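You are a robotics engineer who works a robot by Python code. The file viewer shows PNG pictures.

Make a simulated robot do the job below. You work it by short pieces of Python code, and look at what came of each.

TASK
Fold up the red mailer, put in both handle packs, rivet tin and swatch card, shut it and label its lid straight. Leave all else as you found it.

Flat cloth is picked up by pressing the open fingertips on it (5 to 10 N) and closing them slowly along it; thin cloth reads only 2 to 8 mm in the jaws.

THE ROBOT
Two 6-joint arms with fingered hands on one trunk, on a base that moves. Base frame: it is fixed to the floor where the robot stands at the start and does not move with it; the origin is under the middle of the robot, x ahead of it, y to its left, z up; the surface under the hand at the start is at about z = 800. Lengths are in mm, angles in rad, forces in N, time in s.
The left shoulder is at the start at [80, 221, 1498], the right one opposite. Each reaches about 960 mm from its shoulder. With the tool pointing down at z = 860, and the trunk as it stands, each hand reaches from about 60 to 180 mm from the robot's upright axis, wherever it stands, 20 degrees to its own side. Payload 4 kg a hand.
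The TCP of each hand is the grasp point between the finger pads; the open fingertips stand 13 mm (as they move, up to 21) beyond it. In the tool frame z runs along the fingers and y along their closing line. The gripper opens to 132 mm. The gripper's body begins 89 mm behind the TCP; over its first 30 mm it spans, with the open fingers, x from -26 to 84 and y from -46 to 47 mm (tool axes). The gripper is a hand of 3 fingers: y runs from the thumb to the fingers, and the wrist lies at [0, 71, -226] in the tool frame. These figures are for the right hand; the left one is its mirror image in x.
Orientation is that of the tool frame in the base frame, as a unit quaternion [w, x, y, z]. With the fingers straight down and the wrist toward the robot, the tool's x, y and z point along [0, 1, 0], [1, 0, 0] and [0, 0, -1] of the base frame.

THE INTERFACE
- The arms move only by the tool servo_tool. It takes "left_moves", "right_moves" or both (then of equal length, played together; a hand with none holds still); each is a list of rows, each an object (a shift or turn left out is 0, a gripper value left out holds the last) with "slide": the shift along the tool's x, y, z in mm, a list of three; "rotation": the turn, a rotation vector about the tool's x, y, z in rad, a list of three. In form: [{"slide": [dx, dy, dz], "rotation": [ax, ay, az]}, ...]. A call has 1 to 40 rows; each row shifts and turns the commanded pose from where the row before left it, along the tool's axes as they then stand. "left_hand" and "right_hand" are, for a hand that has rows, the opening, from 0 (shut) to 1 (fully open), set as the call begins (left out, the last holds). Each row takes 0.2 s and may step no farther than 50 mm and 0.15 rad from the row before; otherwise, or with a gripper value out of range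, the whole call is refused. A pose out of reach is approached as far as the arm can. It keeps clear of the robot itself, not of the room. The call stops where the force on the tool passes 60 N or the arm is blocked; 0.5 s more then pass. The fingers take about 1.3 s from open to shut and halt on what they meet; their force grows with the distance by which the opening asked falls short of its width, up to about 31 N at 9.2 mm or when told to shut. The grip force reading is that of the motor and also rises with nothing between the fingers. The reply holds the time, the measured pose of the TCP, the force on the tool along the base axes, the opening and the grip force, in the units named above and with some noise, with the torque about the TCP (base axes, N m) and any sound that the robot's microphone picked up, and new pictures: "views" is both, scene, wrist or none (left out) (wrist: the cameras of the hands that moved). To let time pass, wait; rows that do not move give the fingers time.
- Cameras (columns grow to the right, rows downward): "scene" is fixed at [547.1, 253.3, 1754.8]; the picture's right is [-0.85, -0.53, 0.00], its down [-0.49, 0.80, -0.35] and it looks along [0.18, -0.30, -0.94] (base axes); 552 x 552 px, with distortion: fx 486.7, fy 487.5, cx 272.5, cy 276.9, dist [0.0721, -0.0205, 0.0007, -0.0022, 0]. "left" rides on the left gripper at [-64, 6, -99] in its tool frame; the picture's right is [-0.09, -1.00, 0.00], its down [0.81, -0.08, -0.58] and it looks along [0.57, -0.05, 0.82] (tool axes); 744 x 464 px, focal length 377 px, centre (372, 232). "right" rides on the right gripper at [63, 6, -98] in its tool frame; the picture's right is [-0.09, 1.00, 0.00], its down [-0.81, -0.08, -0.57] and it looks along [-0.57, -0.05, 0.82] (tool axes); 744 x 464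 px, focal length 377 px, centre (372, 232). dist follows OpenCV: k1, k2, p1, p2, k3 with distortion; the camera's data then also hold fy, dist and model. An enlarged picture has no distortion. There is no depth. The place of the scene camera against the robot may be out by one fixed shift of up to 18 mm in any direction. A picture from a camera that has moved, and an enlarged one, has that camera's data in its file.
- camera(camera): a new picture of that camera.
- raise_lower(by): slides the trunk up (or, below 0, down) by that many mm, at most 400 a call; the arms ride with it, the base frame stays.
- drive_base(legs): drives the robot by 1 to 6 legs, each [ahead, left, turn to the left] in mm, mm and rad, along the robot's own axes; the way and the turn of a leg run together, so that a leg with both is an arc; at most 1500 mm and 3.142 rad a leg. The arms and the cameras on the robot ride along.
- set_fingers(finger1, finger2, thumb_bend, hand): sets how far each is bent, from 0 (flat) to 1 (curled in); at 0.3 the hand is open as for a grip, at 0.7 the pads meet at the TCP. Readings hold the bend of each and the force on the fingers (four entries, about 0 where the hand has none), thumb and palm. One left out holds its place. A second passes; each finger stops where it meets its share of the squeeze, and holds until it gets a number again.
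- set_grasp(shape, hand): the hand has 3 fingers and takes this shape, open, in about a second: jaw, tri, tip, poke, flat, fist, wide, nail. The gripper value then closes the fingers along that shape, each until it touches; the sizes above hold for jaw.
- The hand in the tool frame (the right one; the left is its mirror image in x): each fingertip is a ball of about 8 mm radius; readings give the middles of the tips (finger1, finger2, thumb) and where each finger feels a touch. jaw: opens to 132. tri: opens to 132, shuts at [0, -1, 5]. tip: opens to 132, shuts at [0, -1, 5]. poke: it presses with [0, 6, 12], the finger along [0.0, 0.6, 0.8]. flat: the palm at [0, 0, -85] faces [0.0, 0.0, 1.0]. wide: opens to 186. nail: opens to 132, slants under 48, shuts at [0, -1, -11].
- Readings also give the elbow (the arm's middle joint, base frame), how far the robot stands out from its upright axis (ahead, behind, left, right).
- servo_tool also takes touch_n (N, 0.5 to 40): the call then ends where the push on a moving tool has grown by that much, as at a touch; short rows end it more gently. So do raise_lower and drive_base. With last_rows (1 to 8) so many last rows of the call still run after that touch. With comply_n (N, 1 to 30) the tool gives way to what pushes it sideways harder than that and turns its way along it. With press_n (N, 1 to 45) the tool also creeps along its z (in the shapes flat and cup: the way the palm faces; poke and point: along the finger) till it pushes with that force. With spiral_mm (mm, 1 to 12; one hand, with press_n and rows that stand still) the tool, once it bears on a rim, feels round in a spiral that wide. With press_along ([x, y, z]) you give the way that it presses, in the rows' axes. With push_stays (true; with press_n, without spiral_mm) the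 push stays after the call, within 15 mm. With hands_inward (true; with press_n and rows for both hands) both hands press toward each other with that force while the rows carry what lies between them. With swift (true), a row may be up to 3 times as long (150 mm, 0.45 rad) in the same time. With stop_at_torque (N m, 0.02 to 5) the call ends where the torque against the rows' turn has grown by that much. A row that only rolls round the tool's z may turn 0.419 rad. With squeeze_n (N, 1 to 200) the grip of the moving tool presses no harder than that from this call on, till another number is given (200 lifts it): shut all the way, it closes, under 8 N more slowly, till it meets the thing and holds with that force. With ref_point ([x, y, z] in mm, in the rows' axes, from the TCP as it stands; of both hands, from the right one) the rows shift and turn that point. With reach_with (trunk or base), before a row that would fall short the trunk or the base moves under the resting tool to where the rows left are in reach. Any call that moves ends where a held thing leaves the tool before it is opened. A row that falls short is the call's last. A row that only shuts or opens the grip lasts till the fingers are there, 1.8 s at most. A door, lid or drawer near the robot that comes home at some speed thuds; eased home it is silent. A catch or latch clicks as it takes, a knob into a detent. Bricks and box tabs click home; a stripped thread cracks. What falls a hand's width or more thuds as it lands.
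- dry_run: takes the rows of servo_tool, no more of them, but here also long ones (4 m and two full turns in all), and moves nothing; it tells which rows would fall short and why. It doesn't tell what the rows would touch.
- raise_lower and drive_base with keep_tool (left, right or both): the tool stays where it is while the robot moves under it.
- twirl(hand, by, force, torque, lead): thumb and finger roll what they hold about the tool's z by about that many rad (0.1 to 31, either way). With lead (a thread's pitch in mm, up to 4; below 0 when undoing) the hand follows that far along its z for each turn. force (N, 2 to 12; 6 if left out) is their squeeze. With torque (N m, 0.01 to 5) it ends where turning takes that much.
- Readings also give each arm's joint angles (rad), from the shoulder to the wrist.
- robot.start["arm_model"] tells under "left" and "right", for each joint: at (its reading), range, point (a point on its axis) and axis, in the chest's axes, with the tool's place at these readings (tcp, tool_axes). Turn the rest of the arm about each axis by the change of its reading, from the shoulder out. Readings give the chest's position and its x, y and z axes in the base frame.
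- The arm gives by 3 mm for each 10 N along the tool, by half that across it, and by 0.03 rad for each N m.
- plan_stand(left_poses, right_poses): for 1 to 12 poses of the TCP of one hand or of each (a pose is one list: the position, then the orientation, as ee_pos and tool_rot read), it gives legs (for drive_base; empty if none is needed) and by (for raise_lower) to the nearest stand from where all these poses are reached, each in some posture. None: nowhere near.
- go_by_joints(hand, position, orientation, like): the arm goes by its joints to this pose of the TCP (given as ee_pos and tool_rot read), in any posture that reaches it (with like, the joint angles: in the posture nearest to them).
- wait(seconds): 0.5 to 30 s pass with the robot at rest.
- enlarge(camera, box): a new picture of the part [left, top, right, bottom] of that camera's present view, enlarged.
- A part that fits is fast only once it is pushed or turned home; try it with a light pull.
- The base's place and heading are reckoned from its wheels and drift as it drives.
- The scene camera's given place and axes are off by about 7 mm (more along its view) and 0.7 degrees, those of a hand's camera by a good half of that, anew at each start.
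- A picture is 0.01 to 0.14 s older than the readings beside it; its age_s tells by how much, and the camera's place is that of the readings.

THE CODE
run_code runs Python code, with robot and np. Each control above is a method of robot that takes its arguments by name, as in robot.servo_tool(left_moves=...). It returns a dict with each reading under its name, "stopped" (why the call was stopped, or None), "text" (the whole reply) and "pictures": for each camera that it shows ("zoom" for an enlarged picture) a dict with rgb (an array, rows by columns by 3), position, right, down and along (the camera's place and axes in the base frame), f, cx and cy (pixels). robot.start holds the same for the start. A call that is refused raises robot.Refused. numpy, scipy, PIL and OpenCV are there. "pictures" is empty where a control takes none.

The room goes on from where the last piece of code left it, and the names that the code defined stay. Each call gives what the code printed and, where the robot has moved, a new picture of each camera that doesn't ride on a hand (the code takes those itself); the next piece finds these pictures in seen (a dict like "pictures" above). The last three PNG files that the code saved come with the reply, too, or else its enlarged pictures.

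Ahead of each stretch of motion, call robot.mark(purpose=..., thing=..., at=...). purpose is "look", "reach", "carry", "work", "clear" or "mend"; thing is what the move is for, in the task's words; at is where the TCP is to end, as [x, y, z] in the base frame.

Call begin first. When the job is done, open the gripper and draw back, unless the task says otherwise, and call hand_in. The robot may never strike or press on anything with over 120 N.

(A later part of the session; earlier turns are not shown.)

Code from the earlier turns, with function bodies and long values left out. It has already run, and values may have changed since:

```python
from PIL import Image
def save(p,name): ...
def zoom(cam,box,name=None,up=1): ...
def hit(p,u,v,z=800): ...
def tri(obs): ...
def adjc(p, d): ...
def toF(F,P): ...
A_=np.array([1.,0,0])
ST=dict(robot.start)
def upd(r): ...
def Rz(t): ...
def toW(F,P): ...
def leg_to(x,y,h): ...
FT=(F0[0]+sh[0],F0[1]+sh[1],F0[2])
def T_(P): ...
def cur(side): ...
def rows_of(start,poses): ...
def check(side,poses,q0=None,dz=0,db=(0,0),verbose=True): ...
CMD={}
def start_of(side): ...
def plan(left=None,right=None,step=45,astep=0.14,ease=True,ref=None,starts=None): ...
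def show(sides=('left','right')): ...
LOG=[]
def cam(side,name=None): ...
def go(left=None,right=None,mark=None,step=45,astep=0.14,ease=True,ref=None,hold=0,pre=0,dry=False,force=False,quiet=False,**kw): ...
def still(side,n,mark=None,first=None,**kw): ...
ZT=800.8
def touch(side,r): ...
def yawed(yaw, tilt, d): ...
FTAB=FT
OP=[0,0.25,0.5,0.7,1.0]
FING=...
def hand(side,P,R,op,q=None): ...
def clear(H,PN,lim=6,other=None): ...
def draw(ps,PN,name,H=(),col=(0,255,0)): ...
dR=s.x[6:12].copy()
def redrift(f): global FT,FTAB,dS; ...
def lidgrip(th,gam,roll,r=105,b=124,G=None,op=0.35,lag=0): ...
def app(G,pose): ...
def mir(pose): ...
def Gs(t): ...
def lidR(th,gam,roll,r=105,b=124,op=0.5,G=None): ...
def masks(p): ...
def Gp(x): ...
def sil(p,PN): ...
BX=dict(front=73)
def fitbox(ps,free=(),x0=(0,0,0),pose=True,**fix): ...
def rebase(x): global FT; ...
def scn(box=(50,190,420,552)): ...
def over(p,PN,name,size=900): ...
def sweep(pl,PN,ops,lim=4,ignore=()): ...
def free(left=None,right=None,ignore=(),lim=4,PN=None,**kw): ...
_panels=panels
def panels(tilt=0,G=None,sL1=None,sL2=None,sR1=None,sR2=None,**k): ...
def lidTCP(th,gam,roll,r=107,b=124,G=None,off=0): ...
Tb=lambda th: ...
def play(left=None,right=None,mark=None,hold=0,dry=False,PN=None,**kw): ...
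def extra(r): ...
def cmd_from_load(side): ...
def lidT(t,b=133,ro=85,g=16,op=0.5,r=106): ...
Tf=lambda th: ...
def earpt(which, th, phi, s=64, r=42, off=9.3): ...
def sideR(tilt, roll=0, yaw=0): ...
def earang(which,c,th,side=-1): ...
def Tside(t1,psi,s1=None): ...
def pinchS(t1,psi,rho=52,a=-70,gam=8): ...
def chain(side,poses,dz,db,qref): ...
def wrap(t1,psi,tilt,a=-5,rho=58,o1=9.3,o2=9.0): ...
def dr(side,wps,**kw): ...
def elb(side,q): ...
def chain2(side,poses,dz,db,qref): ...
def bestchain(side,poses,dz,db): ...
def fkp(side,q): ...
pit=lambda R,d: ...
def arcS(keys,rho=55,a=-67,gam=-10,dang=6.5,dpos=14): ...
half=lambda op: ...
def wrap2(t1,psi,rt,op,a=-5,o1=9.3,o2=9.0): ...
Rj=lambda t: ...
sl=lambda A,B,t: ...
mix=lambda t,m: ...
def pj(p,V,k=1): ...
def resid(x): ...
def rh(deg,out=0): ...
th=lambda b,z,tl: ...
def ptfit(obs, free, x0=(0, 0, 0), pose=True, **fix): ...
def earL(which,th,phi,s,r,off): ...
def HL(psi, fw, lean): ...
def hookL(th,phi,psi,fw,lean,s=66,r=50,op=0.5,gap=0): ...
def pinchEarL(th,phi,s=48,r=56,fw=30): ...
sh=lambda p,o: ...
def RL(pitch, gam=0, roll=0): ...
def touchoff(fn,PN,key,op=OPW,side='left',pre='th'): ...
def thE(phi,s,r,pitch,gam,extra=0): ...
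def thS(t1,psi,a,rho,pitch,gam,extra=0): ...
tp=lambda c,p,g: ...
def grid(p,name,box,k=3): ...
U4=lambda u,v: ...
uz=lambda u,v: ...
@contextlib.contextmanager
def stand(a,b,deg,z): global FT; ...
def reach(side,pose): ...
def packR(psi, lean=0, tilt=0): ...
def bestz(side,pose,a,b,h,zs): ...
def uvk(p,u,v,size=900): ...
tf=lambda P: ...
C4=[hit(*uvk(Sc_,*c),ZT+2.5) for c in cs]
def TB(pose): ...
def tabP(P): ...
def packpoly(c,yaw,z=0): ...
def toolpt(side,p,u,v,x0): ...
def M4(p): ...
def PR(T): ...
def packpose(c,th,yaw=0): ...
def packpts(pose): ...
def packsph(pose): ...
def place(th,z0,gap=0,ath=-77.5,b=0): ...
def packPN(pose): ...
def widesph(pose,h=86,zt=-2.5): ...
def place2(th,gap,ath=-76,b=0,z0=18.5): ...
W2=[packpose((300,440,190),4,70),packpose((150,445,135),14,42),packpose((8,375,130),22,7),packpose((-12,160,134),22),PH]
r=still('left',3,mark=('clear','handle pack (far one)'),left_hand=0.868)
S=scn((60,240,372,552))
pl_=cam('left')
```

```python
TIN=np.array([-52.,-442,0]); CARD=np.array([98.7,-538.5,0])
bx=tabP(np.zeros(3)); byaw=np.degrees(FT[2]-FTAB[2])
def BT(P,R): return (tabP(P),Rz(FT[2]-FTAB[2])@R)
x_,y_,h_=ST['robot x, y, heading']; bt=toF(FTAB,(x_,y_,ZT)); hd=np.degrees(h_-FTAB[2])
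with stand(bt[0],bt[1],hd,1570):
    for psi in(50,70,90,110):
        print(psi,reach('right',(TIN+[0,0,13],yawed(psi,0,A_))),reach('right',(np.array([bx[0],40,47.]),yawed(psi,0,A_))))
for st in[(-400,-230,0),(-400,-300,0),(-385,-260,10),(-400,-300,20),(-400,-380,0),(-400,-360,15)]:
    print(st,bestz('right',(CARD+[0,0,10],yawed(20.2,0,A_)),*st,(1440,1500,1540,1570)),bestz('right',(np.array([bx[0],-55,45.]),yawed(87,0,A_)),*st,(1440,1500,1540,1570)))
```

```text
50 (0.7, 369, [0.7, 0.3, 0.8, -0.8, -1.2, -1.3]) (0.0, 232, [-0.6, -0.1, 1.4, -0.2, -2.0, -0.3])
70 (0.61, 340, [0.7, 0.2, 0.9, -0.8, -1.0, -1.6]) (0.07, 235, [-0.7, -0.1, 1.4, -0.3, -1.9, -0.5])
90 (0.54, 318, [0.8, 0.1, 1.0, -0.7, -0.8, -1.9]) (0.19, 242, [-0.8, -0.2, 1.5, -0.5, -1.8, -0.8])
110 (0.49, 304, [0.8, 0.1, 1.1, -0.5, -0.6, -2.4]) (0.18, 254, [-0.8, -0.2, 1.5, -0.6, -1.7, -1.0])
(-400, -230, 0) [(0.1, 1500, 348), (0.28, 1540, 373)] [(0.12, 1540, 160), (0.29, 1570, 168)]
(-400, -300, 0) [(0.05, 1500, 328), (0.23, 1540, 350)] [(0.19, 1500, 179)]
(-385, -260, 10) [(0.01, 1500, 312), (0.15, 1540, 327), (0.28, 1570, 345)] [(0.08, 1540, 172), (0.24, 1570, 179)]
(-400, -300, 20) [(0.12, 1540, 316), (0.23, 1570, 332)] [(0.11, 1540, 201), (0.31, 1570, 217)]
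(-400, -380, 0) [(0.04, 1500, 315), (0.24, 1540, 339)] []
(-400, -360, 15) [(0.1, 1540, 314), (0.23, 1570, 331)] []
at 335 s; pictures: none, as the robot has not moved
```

```python
import inspect
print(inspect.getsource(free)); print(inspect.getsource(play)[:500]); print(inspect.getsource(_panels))
show()
p=robot.camera(camera='scene')['pictures']['scene']; Image.fromarray(p['rgb']).resize((1104,1104),Image.LANCZOS).save('s0.png')
pr=cam('right','r0.png'); pl_=cam('left','l0.png')
print(TIN,CARD,ST['robot x, y, heading'],ST['chest position'])
```

```text
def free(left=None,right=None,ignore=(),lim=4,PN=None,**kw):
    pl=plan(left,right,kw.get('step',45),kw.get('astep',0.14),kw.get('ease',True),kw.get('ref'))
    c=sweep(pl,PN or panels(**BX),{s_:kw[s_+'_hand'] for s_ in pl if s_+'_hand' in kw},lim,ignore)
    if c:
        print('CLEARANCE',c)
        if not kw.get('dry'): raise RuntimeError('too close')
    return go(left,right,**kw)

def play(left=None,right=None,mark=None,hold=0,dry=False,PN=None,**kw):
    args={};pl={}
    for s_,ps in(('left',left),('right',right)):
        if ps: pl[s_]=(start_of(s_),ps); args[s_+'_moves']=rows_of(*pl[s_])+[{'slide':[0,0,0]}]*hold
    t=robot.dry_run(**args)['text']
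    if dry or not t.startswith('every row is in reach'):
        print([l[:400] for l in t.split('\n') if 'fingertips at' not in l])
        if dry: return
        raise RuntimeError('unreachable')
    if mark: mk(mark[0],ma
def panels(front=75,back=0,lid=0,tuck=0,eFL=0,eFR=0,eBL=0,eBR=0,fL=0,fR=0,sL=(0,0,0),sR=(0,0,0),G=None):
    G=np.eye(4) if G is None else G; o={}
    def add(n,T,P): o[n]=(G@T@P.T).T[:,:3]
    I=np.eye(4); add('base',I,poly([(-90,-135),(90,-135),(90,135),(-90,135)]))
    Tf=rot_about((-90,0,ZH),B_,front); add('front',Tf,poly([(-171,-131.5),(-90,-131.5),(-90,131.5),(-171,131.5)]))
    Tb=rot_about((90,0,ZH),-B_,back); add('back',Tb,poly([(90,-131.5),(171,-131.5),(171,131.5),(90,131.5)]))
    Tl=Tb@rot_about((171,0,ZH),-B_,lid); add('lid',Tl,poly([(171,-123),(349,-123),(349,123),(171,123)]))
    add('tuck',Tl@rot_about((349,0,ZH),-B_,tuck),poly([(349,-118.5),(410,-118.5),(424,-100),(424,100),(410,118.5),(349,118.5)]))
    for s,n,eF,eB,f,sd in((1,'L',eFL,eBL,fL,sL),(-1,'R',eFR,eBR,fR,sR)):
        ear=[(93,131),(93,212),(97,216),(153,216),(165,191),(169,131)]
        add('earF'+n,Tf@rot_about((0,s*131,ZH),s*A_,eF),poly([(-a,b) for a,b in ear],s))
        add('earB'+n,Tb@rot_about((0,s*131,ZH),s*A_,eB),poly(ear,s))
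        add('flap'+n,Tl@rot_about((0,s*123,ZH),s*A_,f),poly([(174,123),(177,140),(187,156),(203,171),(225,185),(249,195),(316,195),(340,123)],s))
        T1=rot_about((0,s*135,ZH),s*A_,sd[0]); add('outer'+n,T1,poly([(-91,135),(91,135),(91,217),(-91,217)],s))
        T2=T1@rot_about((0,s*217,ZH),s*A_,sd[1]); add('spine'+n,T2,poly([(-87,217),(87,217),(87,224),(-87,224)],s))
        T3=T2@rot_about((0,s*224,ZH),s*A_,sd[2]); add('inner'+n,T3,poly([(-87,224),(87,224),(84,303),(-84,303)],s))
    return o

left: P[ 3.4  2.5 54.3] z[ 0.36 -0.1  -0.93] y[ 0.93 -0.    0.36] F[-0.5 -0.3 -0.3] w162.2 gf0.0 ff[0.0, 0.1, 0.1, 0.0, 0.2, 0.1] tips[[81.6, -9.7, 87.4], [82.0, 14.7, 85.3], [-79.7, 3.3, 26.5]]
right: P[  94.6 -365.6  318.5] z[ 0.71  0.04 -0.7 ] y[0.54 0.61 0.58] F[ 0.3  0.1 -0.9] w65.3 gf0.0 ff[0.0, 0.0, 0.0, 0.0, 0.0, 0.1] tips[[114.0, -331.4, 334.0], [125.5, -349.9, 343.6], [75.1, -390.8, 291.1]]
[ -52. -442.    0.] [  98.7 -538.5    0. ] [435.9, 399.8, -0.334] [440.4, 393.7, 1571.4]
at 335 s; pictures: s0.png, r0.png, l0.png
```

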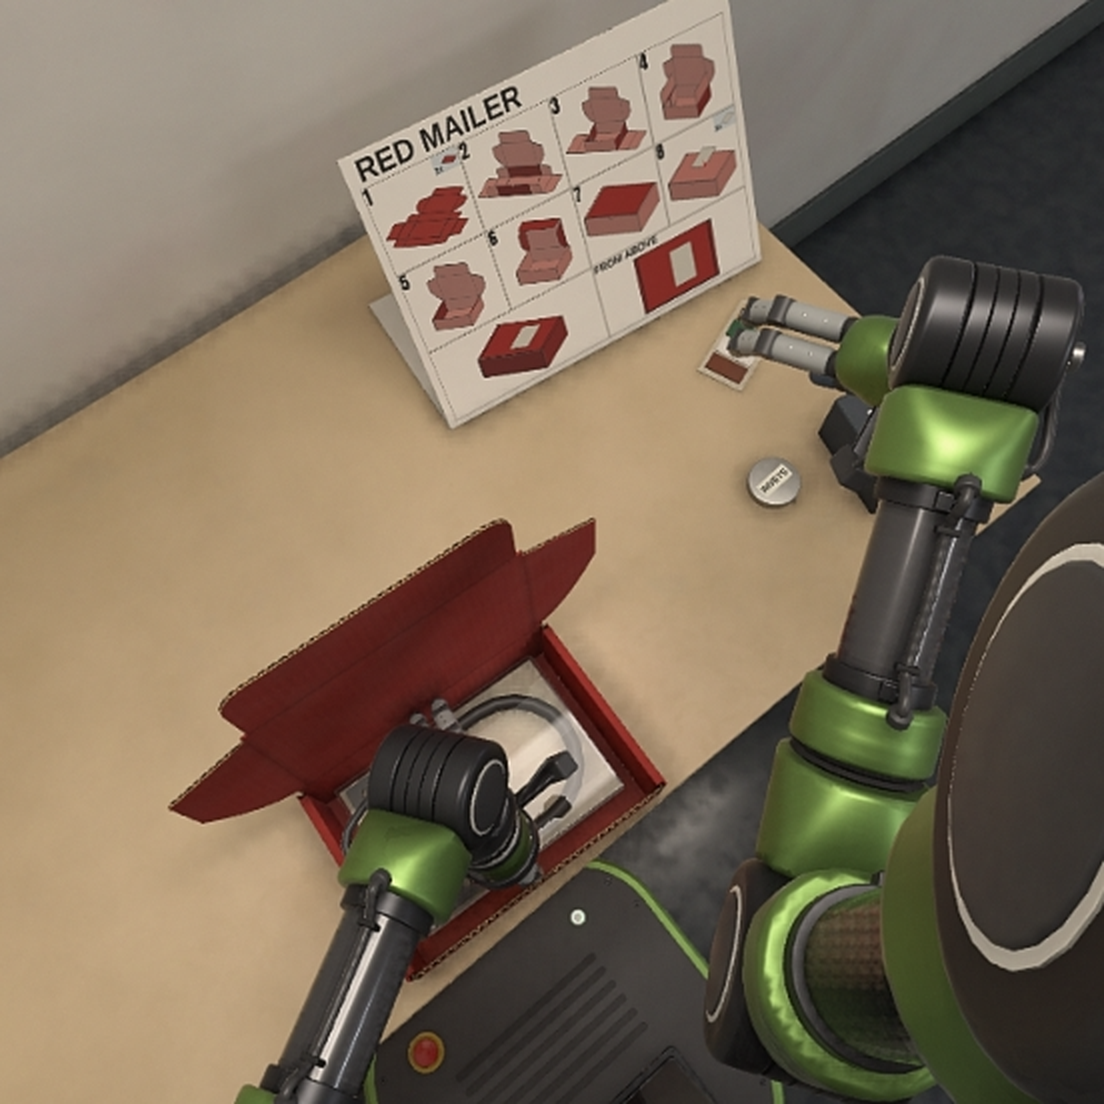

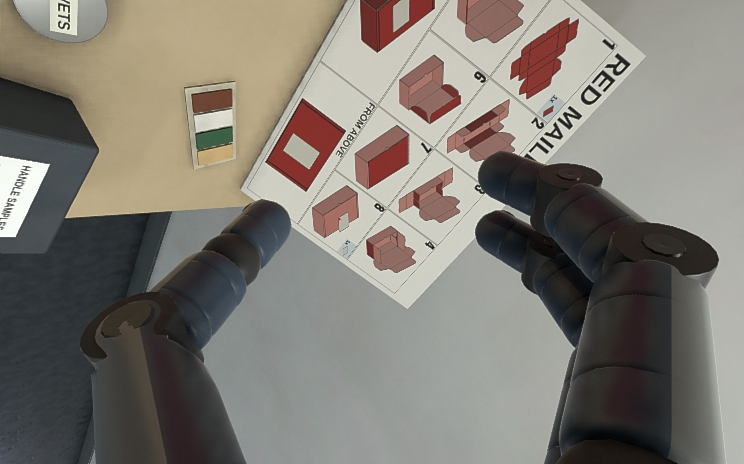

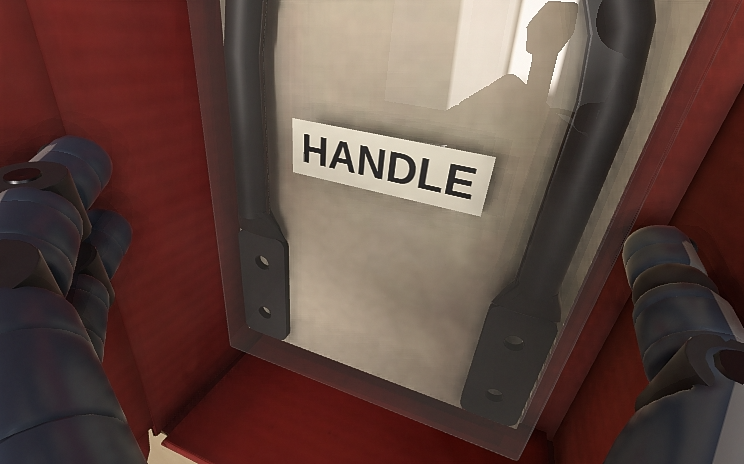

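```python
print(np.c_[OP,FING.reshape(len(OP),-1)].round(1))
z=zoom('scene',[355,210,420,275],'z.png')
P0,R0=cur('left')
Lw=[(P0+[0,0,50],R0),(P0+[-6,6,97],sl(R0,packR(4,5,21),0.7)),(np.array([-14,120,150.]),packR(4,5,21)),(np.array([-24,310,145.]),packR(4,5,21))]
pl=plan(left=Lw,step=40)
PN=panels(**BX)
for i,ps in enumerate(pl['left'][1]): print(i,ps[0].round(0),clear(widesph(ps),PN,8))
print(dr('left',Lw,step=40))
def tabpoly(pts): return np.array([T_(toW(FTAB,p)) for p in pts])
DISP=lambda: {'dispL':tabpoly([(-142,-500,0),(-28,-526,0),(-28,-526,76),(-142,-500,76)]),'dispT':tabpoly([(-170,-494,76),(-28,-526,76),(-52,-630,76),(-194,-598,76)])}
for psi in (70,80,90,100):
    g=TB((np.array([-52,-442,15.]),yawed(psi,0,A_)))
    print(psi,clear(hand('right',*g,0.56),DISP(),25),reach('right',g),reach('right',TB((np.array([-52,-442,120.]),yawed(psi,10,A_)))))
```

```text
[[  0.   36.  -46.   24.  -14.    8.    5. ]
 [  0.2  46.  -47.   38.  -15.   24.    5. ]
 [  0.5  53.  -49.   50.  -17.   41.    4. ]
 [  0.7  56.  -51.   60.  -17.   54.    5. ]
 [  1.   52.  -50.   64.  -18.   74.    5. ]]
0 [ 3.  3. 74.] {'th-front': 3.9, 'f-lid': 2.2}
1 [  3.   3. 111.] {'th-front': 5.0, 'f-lid': 4.2}
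2 [ -1.   6. 147.] {}
3 [ -8.  39. 151.] {}
4 [-11.  75. 151.] {}
5 [-13. 112. 150.] {}
6 [-16. 148. 150.] {}
7 [-18. 184. 149.] {}
8 [-21. 221. 148.] {}
9 [-22. 257. 147.] {}
10 [-24. 294. 146.] {}
11 [-24. 310. 145.] {}
('OK', 0.1, 0.13, [-0.05, -0.52, 0.0, 2.06, 0.09, -1.87, 0.04])
70 {'thP-dispL': 15.0, 'thM-dispL': 9.8, 'thD-dispL': 13.2, 'thT-dispL': 22.9, 'thP-dispT': 15.1, 'thM-dispT': 12.6, 'f1D-table': 8.8, 'f1T-table': 3.9, 'f2D-table': 8.8, 'f2T-table': 3.9, 'thD-table': 8.8, 'thT-table': 3.9} (0.58, 331, [0.7, 0.2, 1.0, -0.8, -1.0, -1.6]) (0.39, 268, [0.8, 0.0, 1.5, -0.6, -1.2, -1.8])
80 {'thP-dispL': 14.6, 'thM-dispL': 9.4, 'thD-dispL': 12.8, 'thT-dispL': 22.6, 'thP-dispT': 14.7, 'thM-dispT': 12.2, 'f1D-table': 8.8, 'f1T-table': 3.9, 'f2D-table': 8.8, 'f2T-table': 3.9, 'thD-table': 8.8, 'thT-table': 3.9} (0.54, 319, [0.7, 0.2, 1.0, -0.8, -0.9, -1.7]) (0.36, 259, [0.8, -0.0, 1.6, -0.5, -1.0, -2.0])
90 {'thP-dispL': 15.8, 'thM-dispL': 10.7, 'thD-dispL': 14.1, 'thT-dispL': 23.7, 'thP-dispT': 15.9, 'thM-dispT': 13.3, 'f1D-table': 8.8, 'f1T-table': 3.9, 'f2D-table': 8.8, 'f2T-table': 3.9, 'thD-table': 8.8, 'thT-table': 3.9} (0.51, 310, [0.8, 0.1, 1.1, -0.7, -0.8, -1.9]) (0.34, 251, [0.8, -0.0, 1.6, -0.4, -0.9, -2.2])
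100 {'thP-dispL': 18.4, 'thM-dispL': 13.6, 'thD-dispL': 16.9, 'thP-dispT': 18.5, 'thM-dispT': 16.0, 'f1D-table': 8.8, 'f1T-table': 3.9, 'f2D-table': 8.8, 'f2T-table': 3.9, 'thD-table': 8.8, 'thT-table': 3.9} (0.49, 302, [0.8, 0.1, 1.1, -0.6, -0.7, -2.2]) (0.32, 244, [0.9, -0.1, 1.6, -0.3, -0.8, -2.4])
at 335 s; pictures: scene, z.png
```

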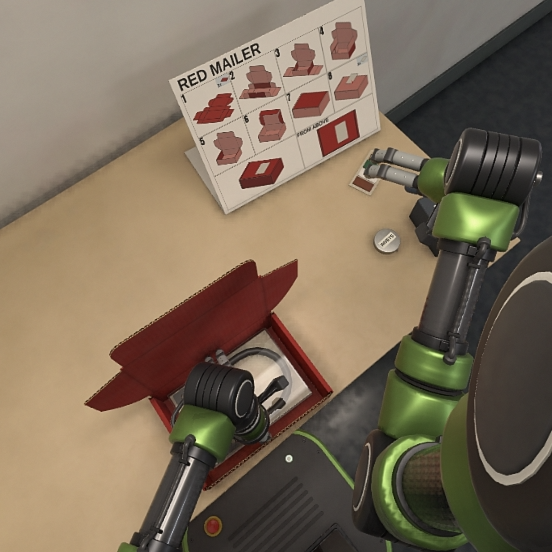

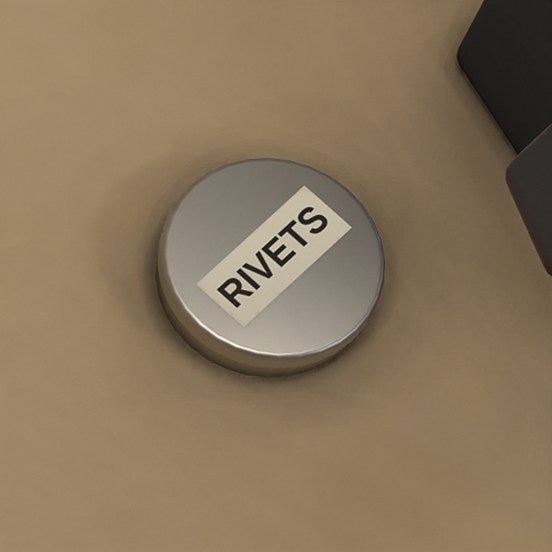

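```python
Rw=[TB((np.array([-52,-440,105.]),yawed(84,9,A_)))]
pl=plan(left=Lw,right=Rw,step=40)
PN2={**panels(**BX),**DISP()}
print([clear(hand('right',*ps,0.57),PN2,10) for ps in pl['right'][1]])
print(dr('right',Rw))
r=go(left=Lw,right=Rw,step=40,right_hand=0.57,mark=('reach','rivet tin','right'))
pr=cam('right','r0.png')
```

```text
[{}, {}, {}, {}, {}, {}, {}, {}, {}, {}, {}, {}]
('OK', 0.0, 0.36, [0.82, -0.03, 0.0, 1.51, -0.51, -0.97, -2.05])
  left err [0.1 0.6 1.6] [-0.4 -0.  -0.5]
  right err [1.6 0.9 0.5] [-0.  -0.  -0.1]
left: P[-23.9 310.6 146.6] z[ 0.36 -0.07 -0.93] y[0.93 0.06 0.36] F[-0.1 -1.2 -0.6] w159.5 gf0.0 ff[0.1, 0.1, 0.1, 0.1, 0.1, 0.1] tips[[58.1, 304.2, 183.8], [57.5, 328.6, 180.8], [-109.8, 306.6, 119.0]]
right: P[  94.4 -433.5  105.5] z[ 0.16  0.01 -0.99] y[0.05 1.   0.02] F[-0.3  0.5  0.6] w74.4 gf0.1 ff[0.0, 0.0, 0.0, 0.0, 0.1, 0.0] tips[[85.0, -387.3, 99.8], [110.3, -388.4, 104.0], [93.3, -478.9, 100.4]]
at 338 s; pictures: scene, r0.png
```

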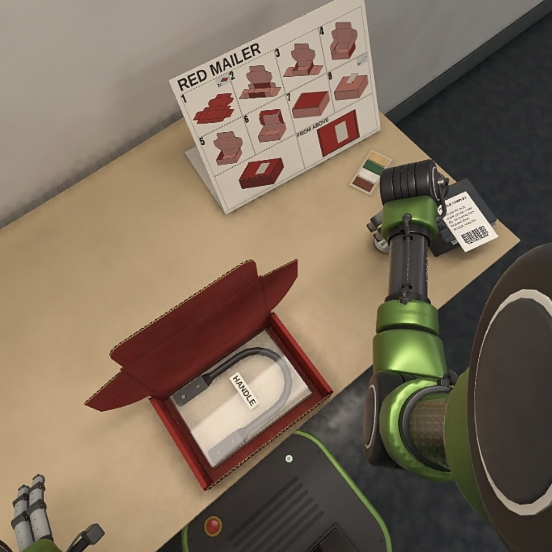

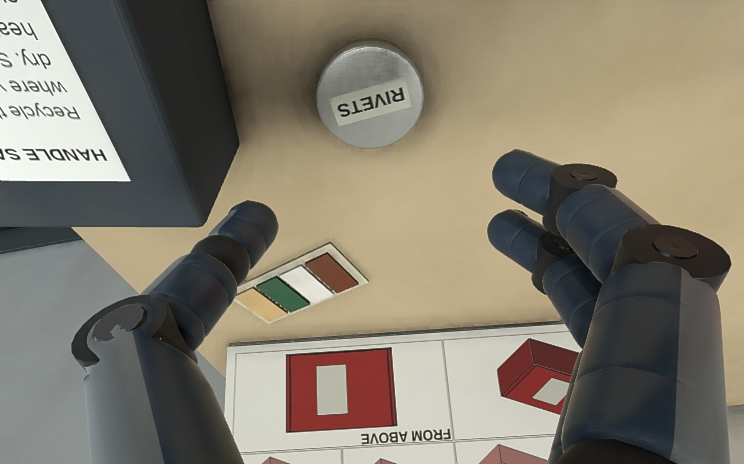

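```python
zz=adjc(zoom('right',[300,25,440,165],'z.png'),dR)
print(zz['rgb'].shape)
for h in (10,13,16):
    pts=[tf(hit(pr,u,v,ZT+h)) for u,v in((316.5,96),(424,96),(371,46),(370,148))]
    print(h,pts,np.mean(pts,0).round(1))
print([tf(hit(pr,u,v,ZT+2.5)) for u,v in((330,242),(369,281),(269,323))],C4)
print(tf(hit(pr,239,141,ZT)),tf(hit(pr,207,0,ZT)))
```

```text
(464, 744, 3)
10 [array([ -58.6, -466.1,   10. ]), array([ -47. , -411.4,   10. ]), array([ -76.7, -433.6,   10. ]), array([ -22.6, -445.1,   10. ])] [ -51.2 -439.    10. ]
13 [array([ -59.8, -465.4,   13. ]), array([ -48.4, -411.6,   13. ]), array([ -77.7, -433.5,   13. ]), array([ -24.4, -444.8,   13. ])] [ -52.6 -438.8   13. ]
16 [array([ -61.1, -464.8,   16. ]), array([ -49.8, -411.8,   16. ]), array([ -78.6, -433.4,   16. ]), array([ -26.2, -444.5,   16. ])] [ -53.9 -438.6   16. ]
[array([  53.6, -490.8,    2.5]), array([ 105.1, -471.8,    2.5]), array([ 144.6, -575.3,    2.5])] [array([ 736.773, -447.018,  803.3  ]), array([ 681.876, -447.959,  803.3  ]), array([ 680.152, -337.487,  803.3  ]), array([ 734.799, -335.825,  803.3  ])]
[ -37.7 -521.     0. ] [-108.4 -503.7    0. ]
at 338 s; pictures: z.png
```

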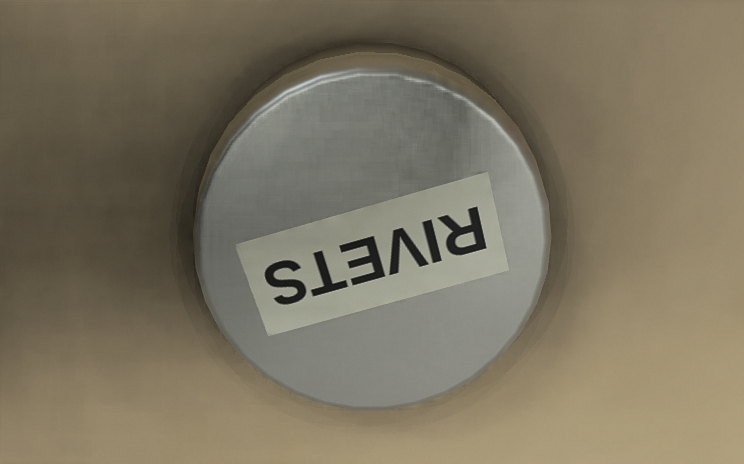

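```python
g=TB((np.array([-52.4,-439.6,14.0]),yawed(84,0,A_)))
r=go(right=[sh(g,np.array([0,0,30.])),g],step=32,mark=('reach','rivet tin'))
r=still('right',1,right_hand=0,squeeze_n=12)
print(touch('right',r))
pr=cam('right','r0.png')
```

```text
right err [ 1.2 -0.4 -1.7] [ 0.2 -0.1 -0.1]
right: P[  93.6 -434.3   12.3] z[ 0.  0. -1.] y[0.05 1.   0.  ] F[-0.4  0.5 -0.1] w74.4 gf0.0 ff[0.0, 0.0, 0.1, 0.0, 0.1, 0.0] tips[[83.4, -388.2, 8.0], [109.1, -389.3, 8.2], [91.7, -479.8, 7.6]]
right: P[  93.5 -434.3   12.4] z[ 0.  0. -1.] y[0.05 1.   0.  ] F[-0.4  0.3  0.1] w48.4 gf11.9 ff[5.3, 5.1, 0.1, 0.1, 10.5, 0.0] tips[[82.6, -400.9, 8.2], [106.9, -402.9, 8.1], [91.0, -466.9, 8.8]]
[([85.5, -406.5, 6.8], [2.9, -5.6, -1.4]), ([105.6, -407.1, 6.0], [-1.3, -4.1, -2.0]), ([92.0, -460.6, 6.7], [1.0, 6.3, -2.1])]
at 342 s; pictures: scene, r0.png
```

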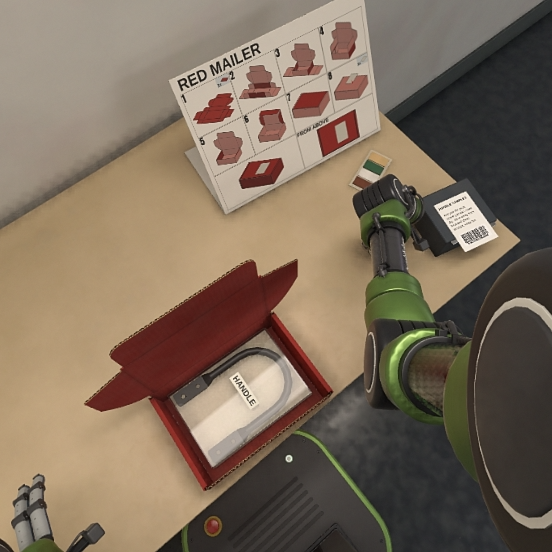

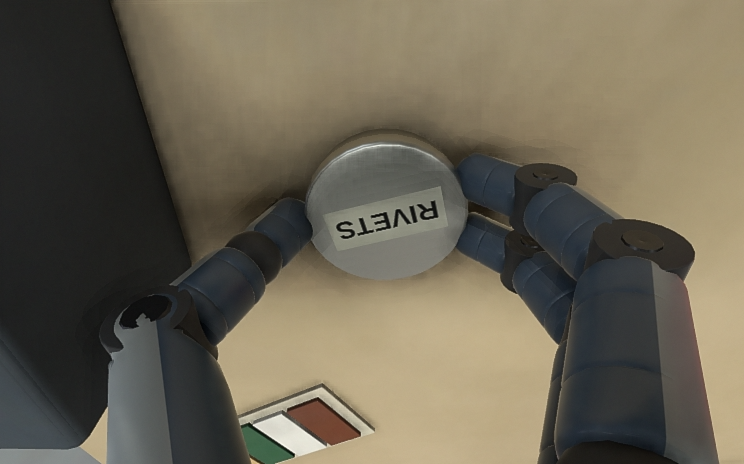

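```python
P0,R0=start_of('right')
for psi,tl in ((87,14),(95,14),(100,20)):
    Tw=[(P0+[0,0,45],R0),(np.array([50,-370,122.]),yawed(psi,tl*0.6,A_)),(np.array([-8,-190,128.]),yawed(psi,tl,A_)),(np.array([-6,0,122.]),yawed(psi,tl,A_)),(np.array([-2,38,88.]),yawed(psi,tl*0.4,A_)),(np.array([0,42,56.]),yawed(psi,0,A_))]
    print(psi,tl,dr('right',Tw))
    pl=plan(right=Tw); print(sweep(pl,{**panels(**BX),**DISP()},{'right':0.37},lim=15))
```

```text
87 14 ("right hand would fall short: row 6, 7, 8, 9, 10, 11, 12, 13 (row 6: the arm would meet the robot's body; short by 7.0 mm and 0.0 rad; another posture ", 0.2, 0.06, [-0.76, -0.15, 0.0, 1.49, -0.45, -1.88, -0.72])
{}
95 14 ("right hand would fall short: row 6, 7, 8, 9, 10, 11, 12, 13 (row 6: the arm would meet the robot's body; short by 14.0 mm and 0.0 rad; another posture", 0.2, 0.11, [-0.79, -0.17, 0.0, 1.51, -0.5, -1.83, -0.83])
{}
100 20 ("right hand would fall short: row 6, 7, 8, 9, 10, 11, 12, 13 (row 6: the arm would meet the robot's body; short by 24.0 mm and 0.017 rad; another postu", 0.1, 0.16, [-0.8, -0.18, 0.0, 1.52, -0.54, -1.79, -0.89])
{}
at 342 s; pictures: scene
```

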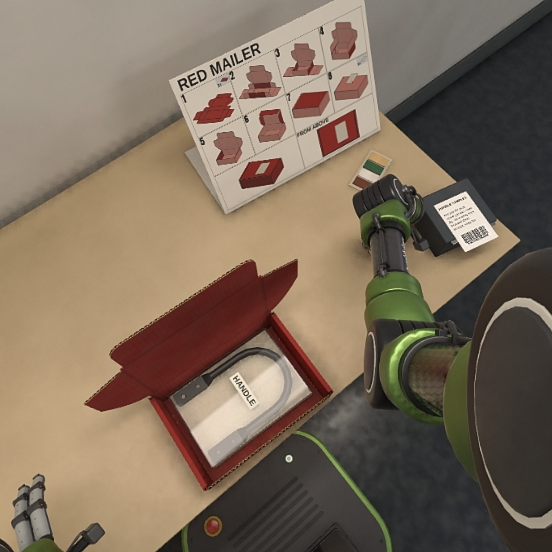

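```python
def drfull(side,wps,**kw):
    pl=plan(**{side:wps},**kw); t=robot.dry_run(**{side+'_moves':rows_of(*pl[side])})['text']
    w,mm,qs=check(side,pl[side][1],verbose=False)
    E=np.array([elb(side,q) for q in qs]); rr=np.hypot(E[:,0],E[:,1])
    return ('OK' if t.startswith('every row') else t.split('\n')[0][:110]),round(float(w),1),round(float(mm),2),'elb',int(rr.min()),'q2min',round(min(q[1] for q in qs),2)
for psi in (45,60,75,87):
  for tl,ln in ((0,0),(0,-15),(10,-15),(0,-25),(10,0)):
    Rm=HL(psi,tl,ln)
    Tw=[(P0+[0,0,45],R0),(np.array([70,-370,115.]),sl(R0,Rm,0.5)),(np.array([20,-190,118.]),Rm),(np.array([10,-60,112.]),Rm),(np.array([5,20,80.]),sl(Rm,yawed(psi,0,A_),0.6)),(np.array([0,42,56.]),yawed(psi,0,A_))]
    pl=plan(right=Tw)
    print(psi,tl,ln,drfull('right',Tw),sweep(pl,{**panels(**BX),**DISP()},{'right':0.37},lim=8))
```

```text
45 0 0 ('right hand would fall short: row 10, 11, 12, 13 (row 10: joint 5 at its end (1 is at the shoulder); short by 1', 76.0, 0.0, 'elb', 207, 'q2min', np.float64(-0.28)) {'r:wrist-tuck': (-14.8, 10), 'r:wrist-lid': (0.0, 15)}
45 0 -15 ('right hand would fall short: row 12, 13 (row 12: joint 5 at its end (1 is at the shoulder); short by 12.0 mm a', 24.3, 0.0, 'elb', 204, 'q2min', np.float64(-0.29)) {'r:wrist-tuck': (-11.5, 11), 'r:wrist-lid': (0.0, 15)}
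45 10 -15 ('right hand would fall short: row 14, 15 (row 14: joint 5 at its end (1 is at the shoulder); short by 10.0 mm a', 17.3, 0.0, 'elb', 186, 'q2min', np.float64(-0.4)) {'r:wrist-tuck': (-3.7, 15), 'r:wrist-lid': (0.0, 15)}
45 0 -25 ('right hand would fall short: row 15 (row 15: joint 5 at its end (1 is at the shoulder); short by 18.0 mm and 0', 17.3, 0.0, 'elb', 202, 'q2min', np.float64(-0.29)) {'r:wrist-tuck': (-10.3, 12), 'r:wrist-lid': (0.0, 16)}
45 10 0 ('right hand would fall short: row 13, 14 (row 13: joint 5 at its end (1 is at the shoulder); short by 43.0 mm a', 29.3, 0.0, 'elb', 191, 'q2min', np.float64(-0.38)) {'r:wrist-tuck': (-3.7, 15), 'r:wrist-lid': (0.0, 15)}
60 0 0 ('right hand would fall short: row 11, 12 (row 11: joint 5 at its end (1 is at the shoulder); short by 34.0 mm a', 40.2, 0.0, 'elb', 202, 'q2min', np.float64(-0.31)) {'r:wrist-tuck': (-2.1, 8)}
60 0 -15 ('OK', 0.5, 0.0, 'elb', 198, 'q2min', np.float64(-0.33)) {'r:wrist-tuck': (3.3, 10)}
60 10 -15 ('OK', 0.5, 0.0, 'elb', 179, 'q2min', np.float64(-0.43)) {}
60 0 -25 ('OK', 0.5, 0.0, 'elb', 196, 'q2min', np.float64(-0.33)) {'r:wrist-tuck': (4.1, 11)}
60 10 0 ('right hand would fall short: row 13 (row 13: joint 5 at its end (1 is at the shoulder); short by 32.0 mm and 0', 8.8, 0.0, 'elb', 187, 'q2min', np.float64(-0.42)) {}
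75 0 0 ('OK', 0.1, 0.01, 'elb', 196, 'q2min', np.float64(-0.35)) {}
75 0 -15 ('OK', 0.2, 0.06, 'elb', 190, 'q2min', np.float64(-0.37)) {}
75 10 -15 ('OK', 0.2, 0.06, 'elb', 172, 'q2min', np.float64(-0.47)) {}
75 0 -25 ('OK', 0.2, 0.06, 'elb', 187, 'q2min', np.float64(-0.38)) {'r:thT-outerR': (7.0, 10), 'r:thT-spineR': (6.5, 10), 'r:thT-innerR': (6.9, 10)}
75 10 0 ('OK', 0.1, 0.05, 'elb', 181, 'q2min', np.float64(-0.46)) {}
87 0 0 ('OK', 0.1, 0.09, 'elb', 190, 'q2min', np.float64(-0.39)) {}
87 0 -15 ('OK', 0.1, 0.12, 'elb', 183, 'q2min', np.float64(-0.41)) {}
87 10 -15 ("right hand would fall short: row 8, 9, 10, 11, 12, 13, 14 (row 8: the arm would meet the robot's body; short b", 0.2, 0.12, 'elb', 166, 'q2min', np.float64(-0.51)) {}
87 0 -25 ('OK', 0.2, 0.12, 'elb', 179, 'q2min', np.float64(-0.42)) {'r:thT-outerR': (6.4, 10), 'r:thT-spineR': (6.1, 10), 'r:thT-innerR': (6.6, 10)}
87 10 0 ('OK', 0.2, 0.11, 'elb', 177, 'q2min', np.float64(-0.49)) {}
at 342 s; pictures: scene
```

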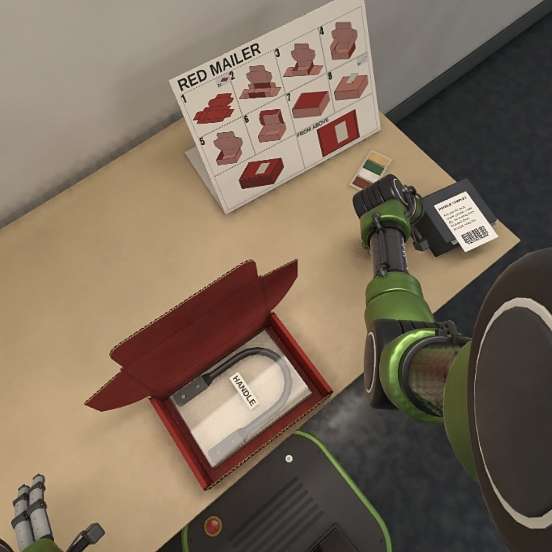

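```python
Rm=yawed(87,2,A_); Rv=yawed(87,0,A_)
Tw=[(P0+[0,0,45],R0),(np.array([70,-370,115.]),sl(R0,Rm,0.5)),(np.array([20,-190,120.]),Rm),(np.array([10,-60,114.]),Rm),(np.array([5,22,84.]),Rv),(np.array([2,42,57.]),Rv)]
print(drfull('right',Tw))
r=free(right=Tw,PN={**panels(**BX),**DISP()},mark=('carry','rivet tin'),ignore=('table',))
r=go(right=[(np.array([2,42,43.]),Rv)],step=4,ease=False,touch_n=2.5,mark=('carry','rivet tin'))
pr=cam('right','r0.png')
```

```text
('OK', 0.1, 0.09, 'elb', 188, 'q2min', np.float64(-0.41))
  right err [ 1.2  1.1 -1.5] [-0.1 -0.  -0.1]
right: P[ 3.2 43.1 55.5] z[ 0. -0. -1.] y[ 0.05  1.   -0.  ] F[ 0.1  0.1 -0.9] w48.2 gf12.0 ff[5.4, 5.5, 0.0, 0.0, 10.6, 0.1] tips[[-7.7, 76.4, 51.1], [16.6, 74.4, 50.9], [1.5, 10.8, 51.3]]
  right err [2.8 0.6 8.5] [ 0.   0.  -0.1]
 >> ["stopped in row 4 (right hand): the force on the tool changed by as much as was asked; the commanded pose now lies on the row's line, as far along as the tool got"]
right: P[ 4.8 42.6 51.5] z[ 0.  0. -1.] y[0.05 1.   0.  ] F[ 0.1 -0.9  0.3] w48.2 gf11.9 ff[5.9, 5.8, 0.0, 0.1, 11.5, 0.0] tips[[-6.0, 75.6, 46.4], [18.2, 74.0, 47.0], [3.1, 10.4, 47.2]]
at 347 s; pictures: scene, r0.png
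```

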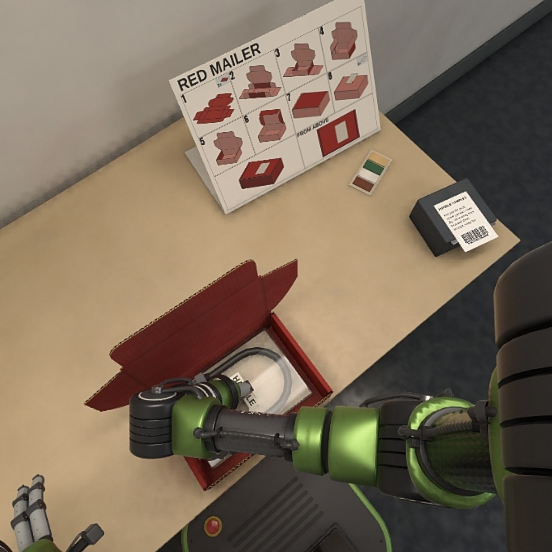

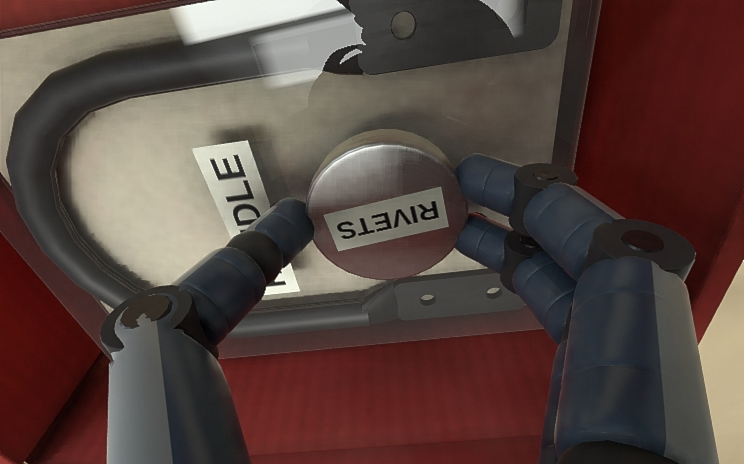

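```python
for a_,b_ in (((495.5,157),(192,148)),((481,215.5),(246,140)),((294,172),(300,292))):
    Pw,e=tri([(pl_,*a_),(pr,*b_)]); print(T_(Pw).round(1),np.round(e,1))
print(LOG[-1][:1500])
zz=zoom('right',[270,90,500,300],'z.png')
```

```text
[-26.8 -16.8  36.6] [1.2 1.2]
[-27.1   2.6  37.3] [1.1 1.1]
[42.7  2.8 36.9] [1.2 1.2]
time_s: 347.1
left_ee_pos: [766.1, 486.7, 946.9]
left_tool_rot: [0.174, 0.801, 0.568, 0.07]
left_ft_force: [-0.2, 0.2, -0.5]
left_torque: [0.0, -0.01, 0.02]
left_grip_width: 159.5
left_grip_force: 0.0
left_shape: wide
left_bend: [0.17, 0.16, 0.31]
left_finger forces: [0.0, 0.0, 0.1, 0.1, 0.0, 0.0]
left_fingertips: [[-12.1, 89.4, -4.4], [12.4, 89.2, -3.5], [1.0, -90.1, -5.2]]
left_joint angles: [-0.045, -0.524, 0.0, 2.072, 0.093, -1.874, 0.023]
left_elbow: [439.8, 636.9, 1227.0]
right_ee_pos: [691.5, 227.1, 852.3]
right_tool_rot: [0.0, 0.218, 0.976, 0.0]
right_ft_force: [-0.3, -0.9, 0.3]
right_torque: [0.07, 0.02, 0.0]
right_grip_width: 48.2
right_grip_force: 11.9
right_shape: jaw
right_bend: [0.55, 0.56, 0.56]
right_finger forces: [5.9, 5.8, 0.0, 0.1, 11.5, 0.0]
right_fingertips: [[12.5, 32.3, 5.1], [-11.7, 32.0, 4.5], [-0.1, -32.3, 4.3]]
right_touch: [[10.2, 27.0, 5.6], [-9.9, 26.9, 5.7], [-0.7, -26.5, 5.6]]
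right_joint angles: [-0.766, -0.143, 0.0, 1.475, -0.447, -1.873, -0.71]
right_elbow: [426.8, 154.5, 1194.8]
right joints allow a turn about the tool's z of: [0.524, -2.094]
trunk travel left (down, up): [-825.0, 15.0]
robot x, y, heading: [435.9, 399.8, -0.334]
stands out: [375.0, 290.0, 296.0, 322.0]
chest position: [437.7, 397.3, 1571.4]
chest axes: [[0.9458, -0.3248, -0.0009], [0.3248, 0.9458, -0.0003], [0.0009, 0.0, 1.0]]
stopped in row 4 (right hand): the force on the tool changed by as much as was asked; the commanded pose now lies on the row's line, as far along a
at 347 s; pictures: z.png
```

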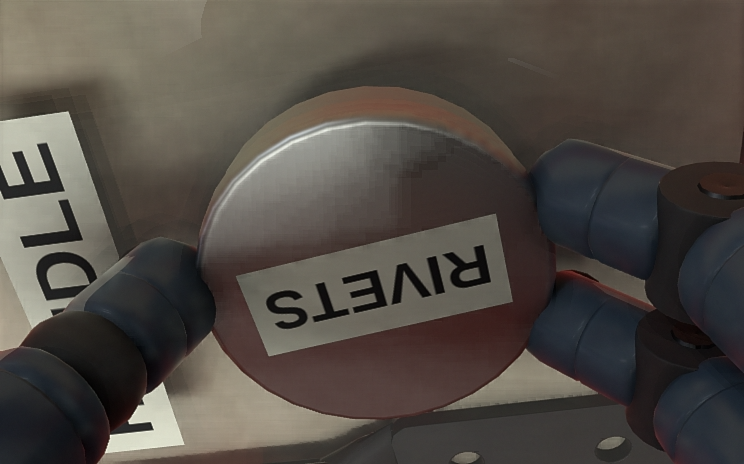

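```python
print([tf(c) for c in C4])
Lt=BT(*cur('left')); print(Lt[0].round(0))
for st_ in ((-385,-260,10),(-385,-240,5),(-385,-220,0),(-385,-260,0),(-400,-300,20),(-385,-200,-5)):
    boxposes=[BT(np.array(p,float),yawed(87,0,A_)) for p in ((5,-55,45),(10,-60,118),(20,-190,120))]
    with stand(*st_,1571):
        print(st_,'card',[reach('right',(np.array([98.7,-538.5,z]),yawed(20,t,A_))) for z,t in((10,0),(100,0))],'\n    box',[reach('right',p) for p in boxposes],'\n    left',reach('left',Lt))
```

```text
[array([ 148. , -581.4,    2.5]), array([  96.5, -600.2,    2.5]), array([  58.7, -496.4,    2.5]), array([ 109.8, -477. ,    2.5])]
[-129.  311.  146.]
(-385, -260, 10) card [(0.28, 346, [0.3, 0.3, 0.8, -0.3, -1.7, -0.4]), None] 
    box [(0.24, 181, [-1.1, 0.5, 0.6, -0.1, -1.8, -0.2]), None, None] 
    left (0.16, 301, [0.9, 0.1, 1.5, -0.3, -1.9, -1.1])
(-385, -240, 5) card [(0.34, 366, [0.2, 0.4, 0.6, -0.3, -1.7, -0.4]), None] 
    box [(0.23, 170, [-1.1, 0.5, 0.6, -0.2, -1.8, -0.2]), None, None] 
    left (0.15, 279, [1.0, 0.0, 1.6, -0.3, -1.9, -1.2])
(-385, -220, 0) card [(0.28, 402, [0.2, 0.6, 0.3, -0.3, -1.5, -0.4]), (0.01, 331, [0.2, 0.3, 1.1, -0.3, -2.0, -0.5])] 
    box [(0.22, 159, [-1.2, 0.5, 0.6, -0.2, -1.8, -0.3]), None, None] 
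    left (0.15, 258, [1.1, -0.0, 1.7, -0.3, -1.9, -1.2])
(-385, -260, 0) card [(0.38, 378, [0.1, 0.5, 0.4, -0.3, -1.6, -0.3]), None] 
    box [None, None, None] 
    left (0.18, 295, [1.2, 0.1, 1.6, -0.3, -1.8, -1.2])
(-400, -300, 20) card [(0.24, 333, [0.4, 0.2, 0.9, -0.3, -1.8, -0.4]), None] 
    box [(0.31, 220, [-0.9, 0.6, 0.4, -0.1, -1.7, -0.1]), None, None] 
    left (0.19, 351, [0.6, 0.3, 1.3, -0.2, -1.8, -1.1])
(-385, -200, -5) card [None, (0.06, 345, [0.1, 0.4, 1.0, -0.4, -2.0, -0.6])] 
    box [(0.21, 150, [-1.2, 0.4, 0.7, -0.2, -1.8, -0.3]), None, None] 
    left (0.16, 239, [1.2, -0.1, 1.7, -0.3, -1.8, -1.2])
at 347 s; pictures: none, as the robot has not moved
```

```python
CMD.pop('right',None)
P0,R0=cur('right')
Rx=yawed(58,11,A_)
Xw=[(P0+[0,0,30],R0),(np.array([5,5,100.]),yawed(84,2,A_)),(np.array([8,-60,124.]),yawed(76,5,A_)),(np.array([8,-190,138.]),Rx)]
print(drfull('right',Xw)); pl=plan(right=Xw); print(sweep(pl,panels(**BX),{'right':0.55},lim=15))
with stand(-385,-230,0,1571):
    e=BT(*Xw[-1]) 
e=BT(*Xw[-1]); e2=(e[0]+[28,-351,0],e[1]); print(e2[0])
with stand(-385,-230,0,1571):
    print(chain2('right',[e2,(np.array([85,-538.5,100.]),yawed(20,14,A_)),(np.array([98.7,-538.5,40.]),yawed(20,4,A_)),(np.array([98.7,-538.5,12.]),yawed(20,0,A_))],0,(0,0),np.array(ST['right_joint angles'])))
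```

```text
('OK', 0.1, 0.05, 'elb', 208, 'q2min', np.float64(-0.45))
{}
[ -95.934 -542.576  138.   ]
(0.1, 0.13, 'dq', 0.41, 'elb', 207, [-26.0, -206.0, -363.0], [0.2, -0.4, 2.0, -0.6, -1.7, -1.1], [0.1, 0.5, 0.4, -0.3, -1.6, -0.4])
at 347 s; pictures: scene
```

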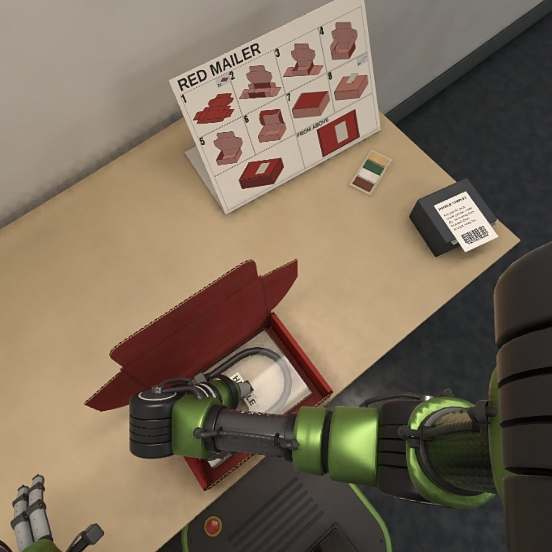

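```python
r=free(right=Xw,pre=2,right_hand=0.55,mark=('clear','rivet tin'))
ps_=scn((120,270,350,500)); save(ps_,'z.png')
```

```text
right err [ 0.3 -0.5  1. ] [-0.   0.1  0.2]
right: P[   8.3 -190.5  139. ] z[ 0.19 -0.   -0.98] y[0.52 0.85 0.1 ] F[ 0.6 -0.9 -0.8] w72.3 gf0.0 ff[0.1, 0.0, 0.1, 0.0, 0.0, 0.1] tips[[21.9, -147.0, 136.5], [42.0, -159.9, 140.6], [-14.3, -229.1, 130.6]]
at 351 s; pictures: scene, z.png
```

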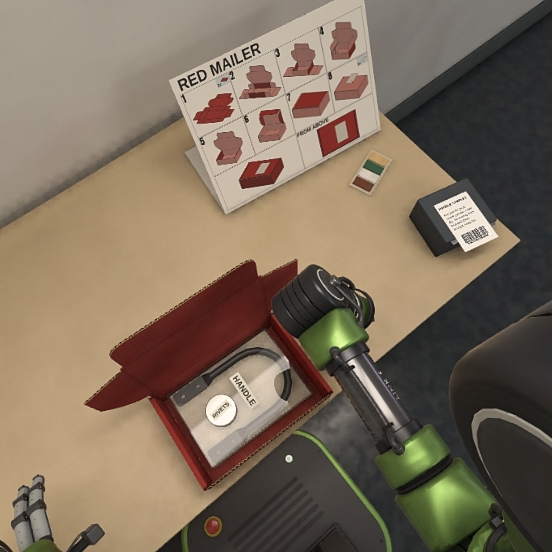

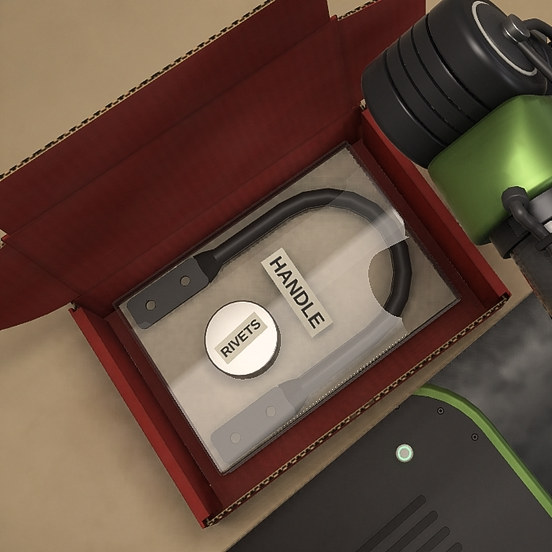

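```python
p_=toW(FTAB,(-387,-230,0)); leg=leg_to(p_[0],p_[1],FTAB[2]); print(leg)
e=BT(*cur('right'))
robot.mark(purpose='reach',thing='swatch card',at=[round(float(v),1) for v in toW(FTAB,e[0]+[26,-351,0])])
r=upd(robot.drive_base(legs=[leg],keep_tool='left')); CMD.clear(); extra(r); show()
print(tf(np.r_[ST['robot x, y, heading'][:2],ZT]),np.degrees(ST['robot x, y, heading'][2]-FTAB[2]),ST['chest position'])
pr=cam('right','r0.png'); pl_=cam('left','l0.png')
```

```text
[26.198387270458, -350.61273873226304, 0.0011601198232674692]
 >> ['cut short: leg 1']
left: P[-26.1 312.2 146.1] z[ 0.36 -0.07 -0.93] y[0.93 0.06 0.36] F[-0.5 -0.4  0.4] w159.5 gf0.0 ff[0.0, 0.1, 0.0, 0.1, 0.0, 0.1] tips[[56.0, 306.0, 183.3], [55.3, 330.3, 180.2], [-111.9, 307.9, 118.6]]
right: P[  13.6 -240.   138.1] z[ 0.19  0.   -0.98] y[0.52 0.85 0.1 ] F[ 0.5 -0.2 -0.6] w72.3 gf0.1 ff[0.1, 0.0, 0.0, 0.1, 0.0, 0.0] tips[[27.1, -196.5, 135.6], [47.3, -209.4, 139.7], [-8.9, -278.6, 129.7]]
[-408.7   68.1    0. ] 0.33460048698888767 [425.0, 348.1, 1571.7]
at 352 s; pictures: scene, r0.png, l0.png
```

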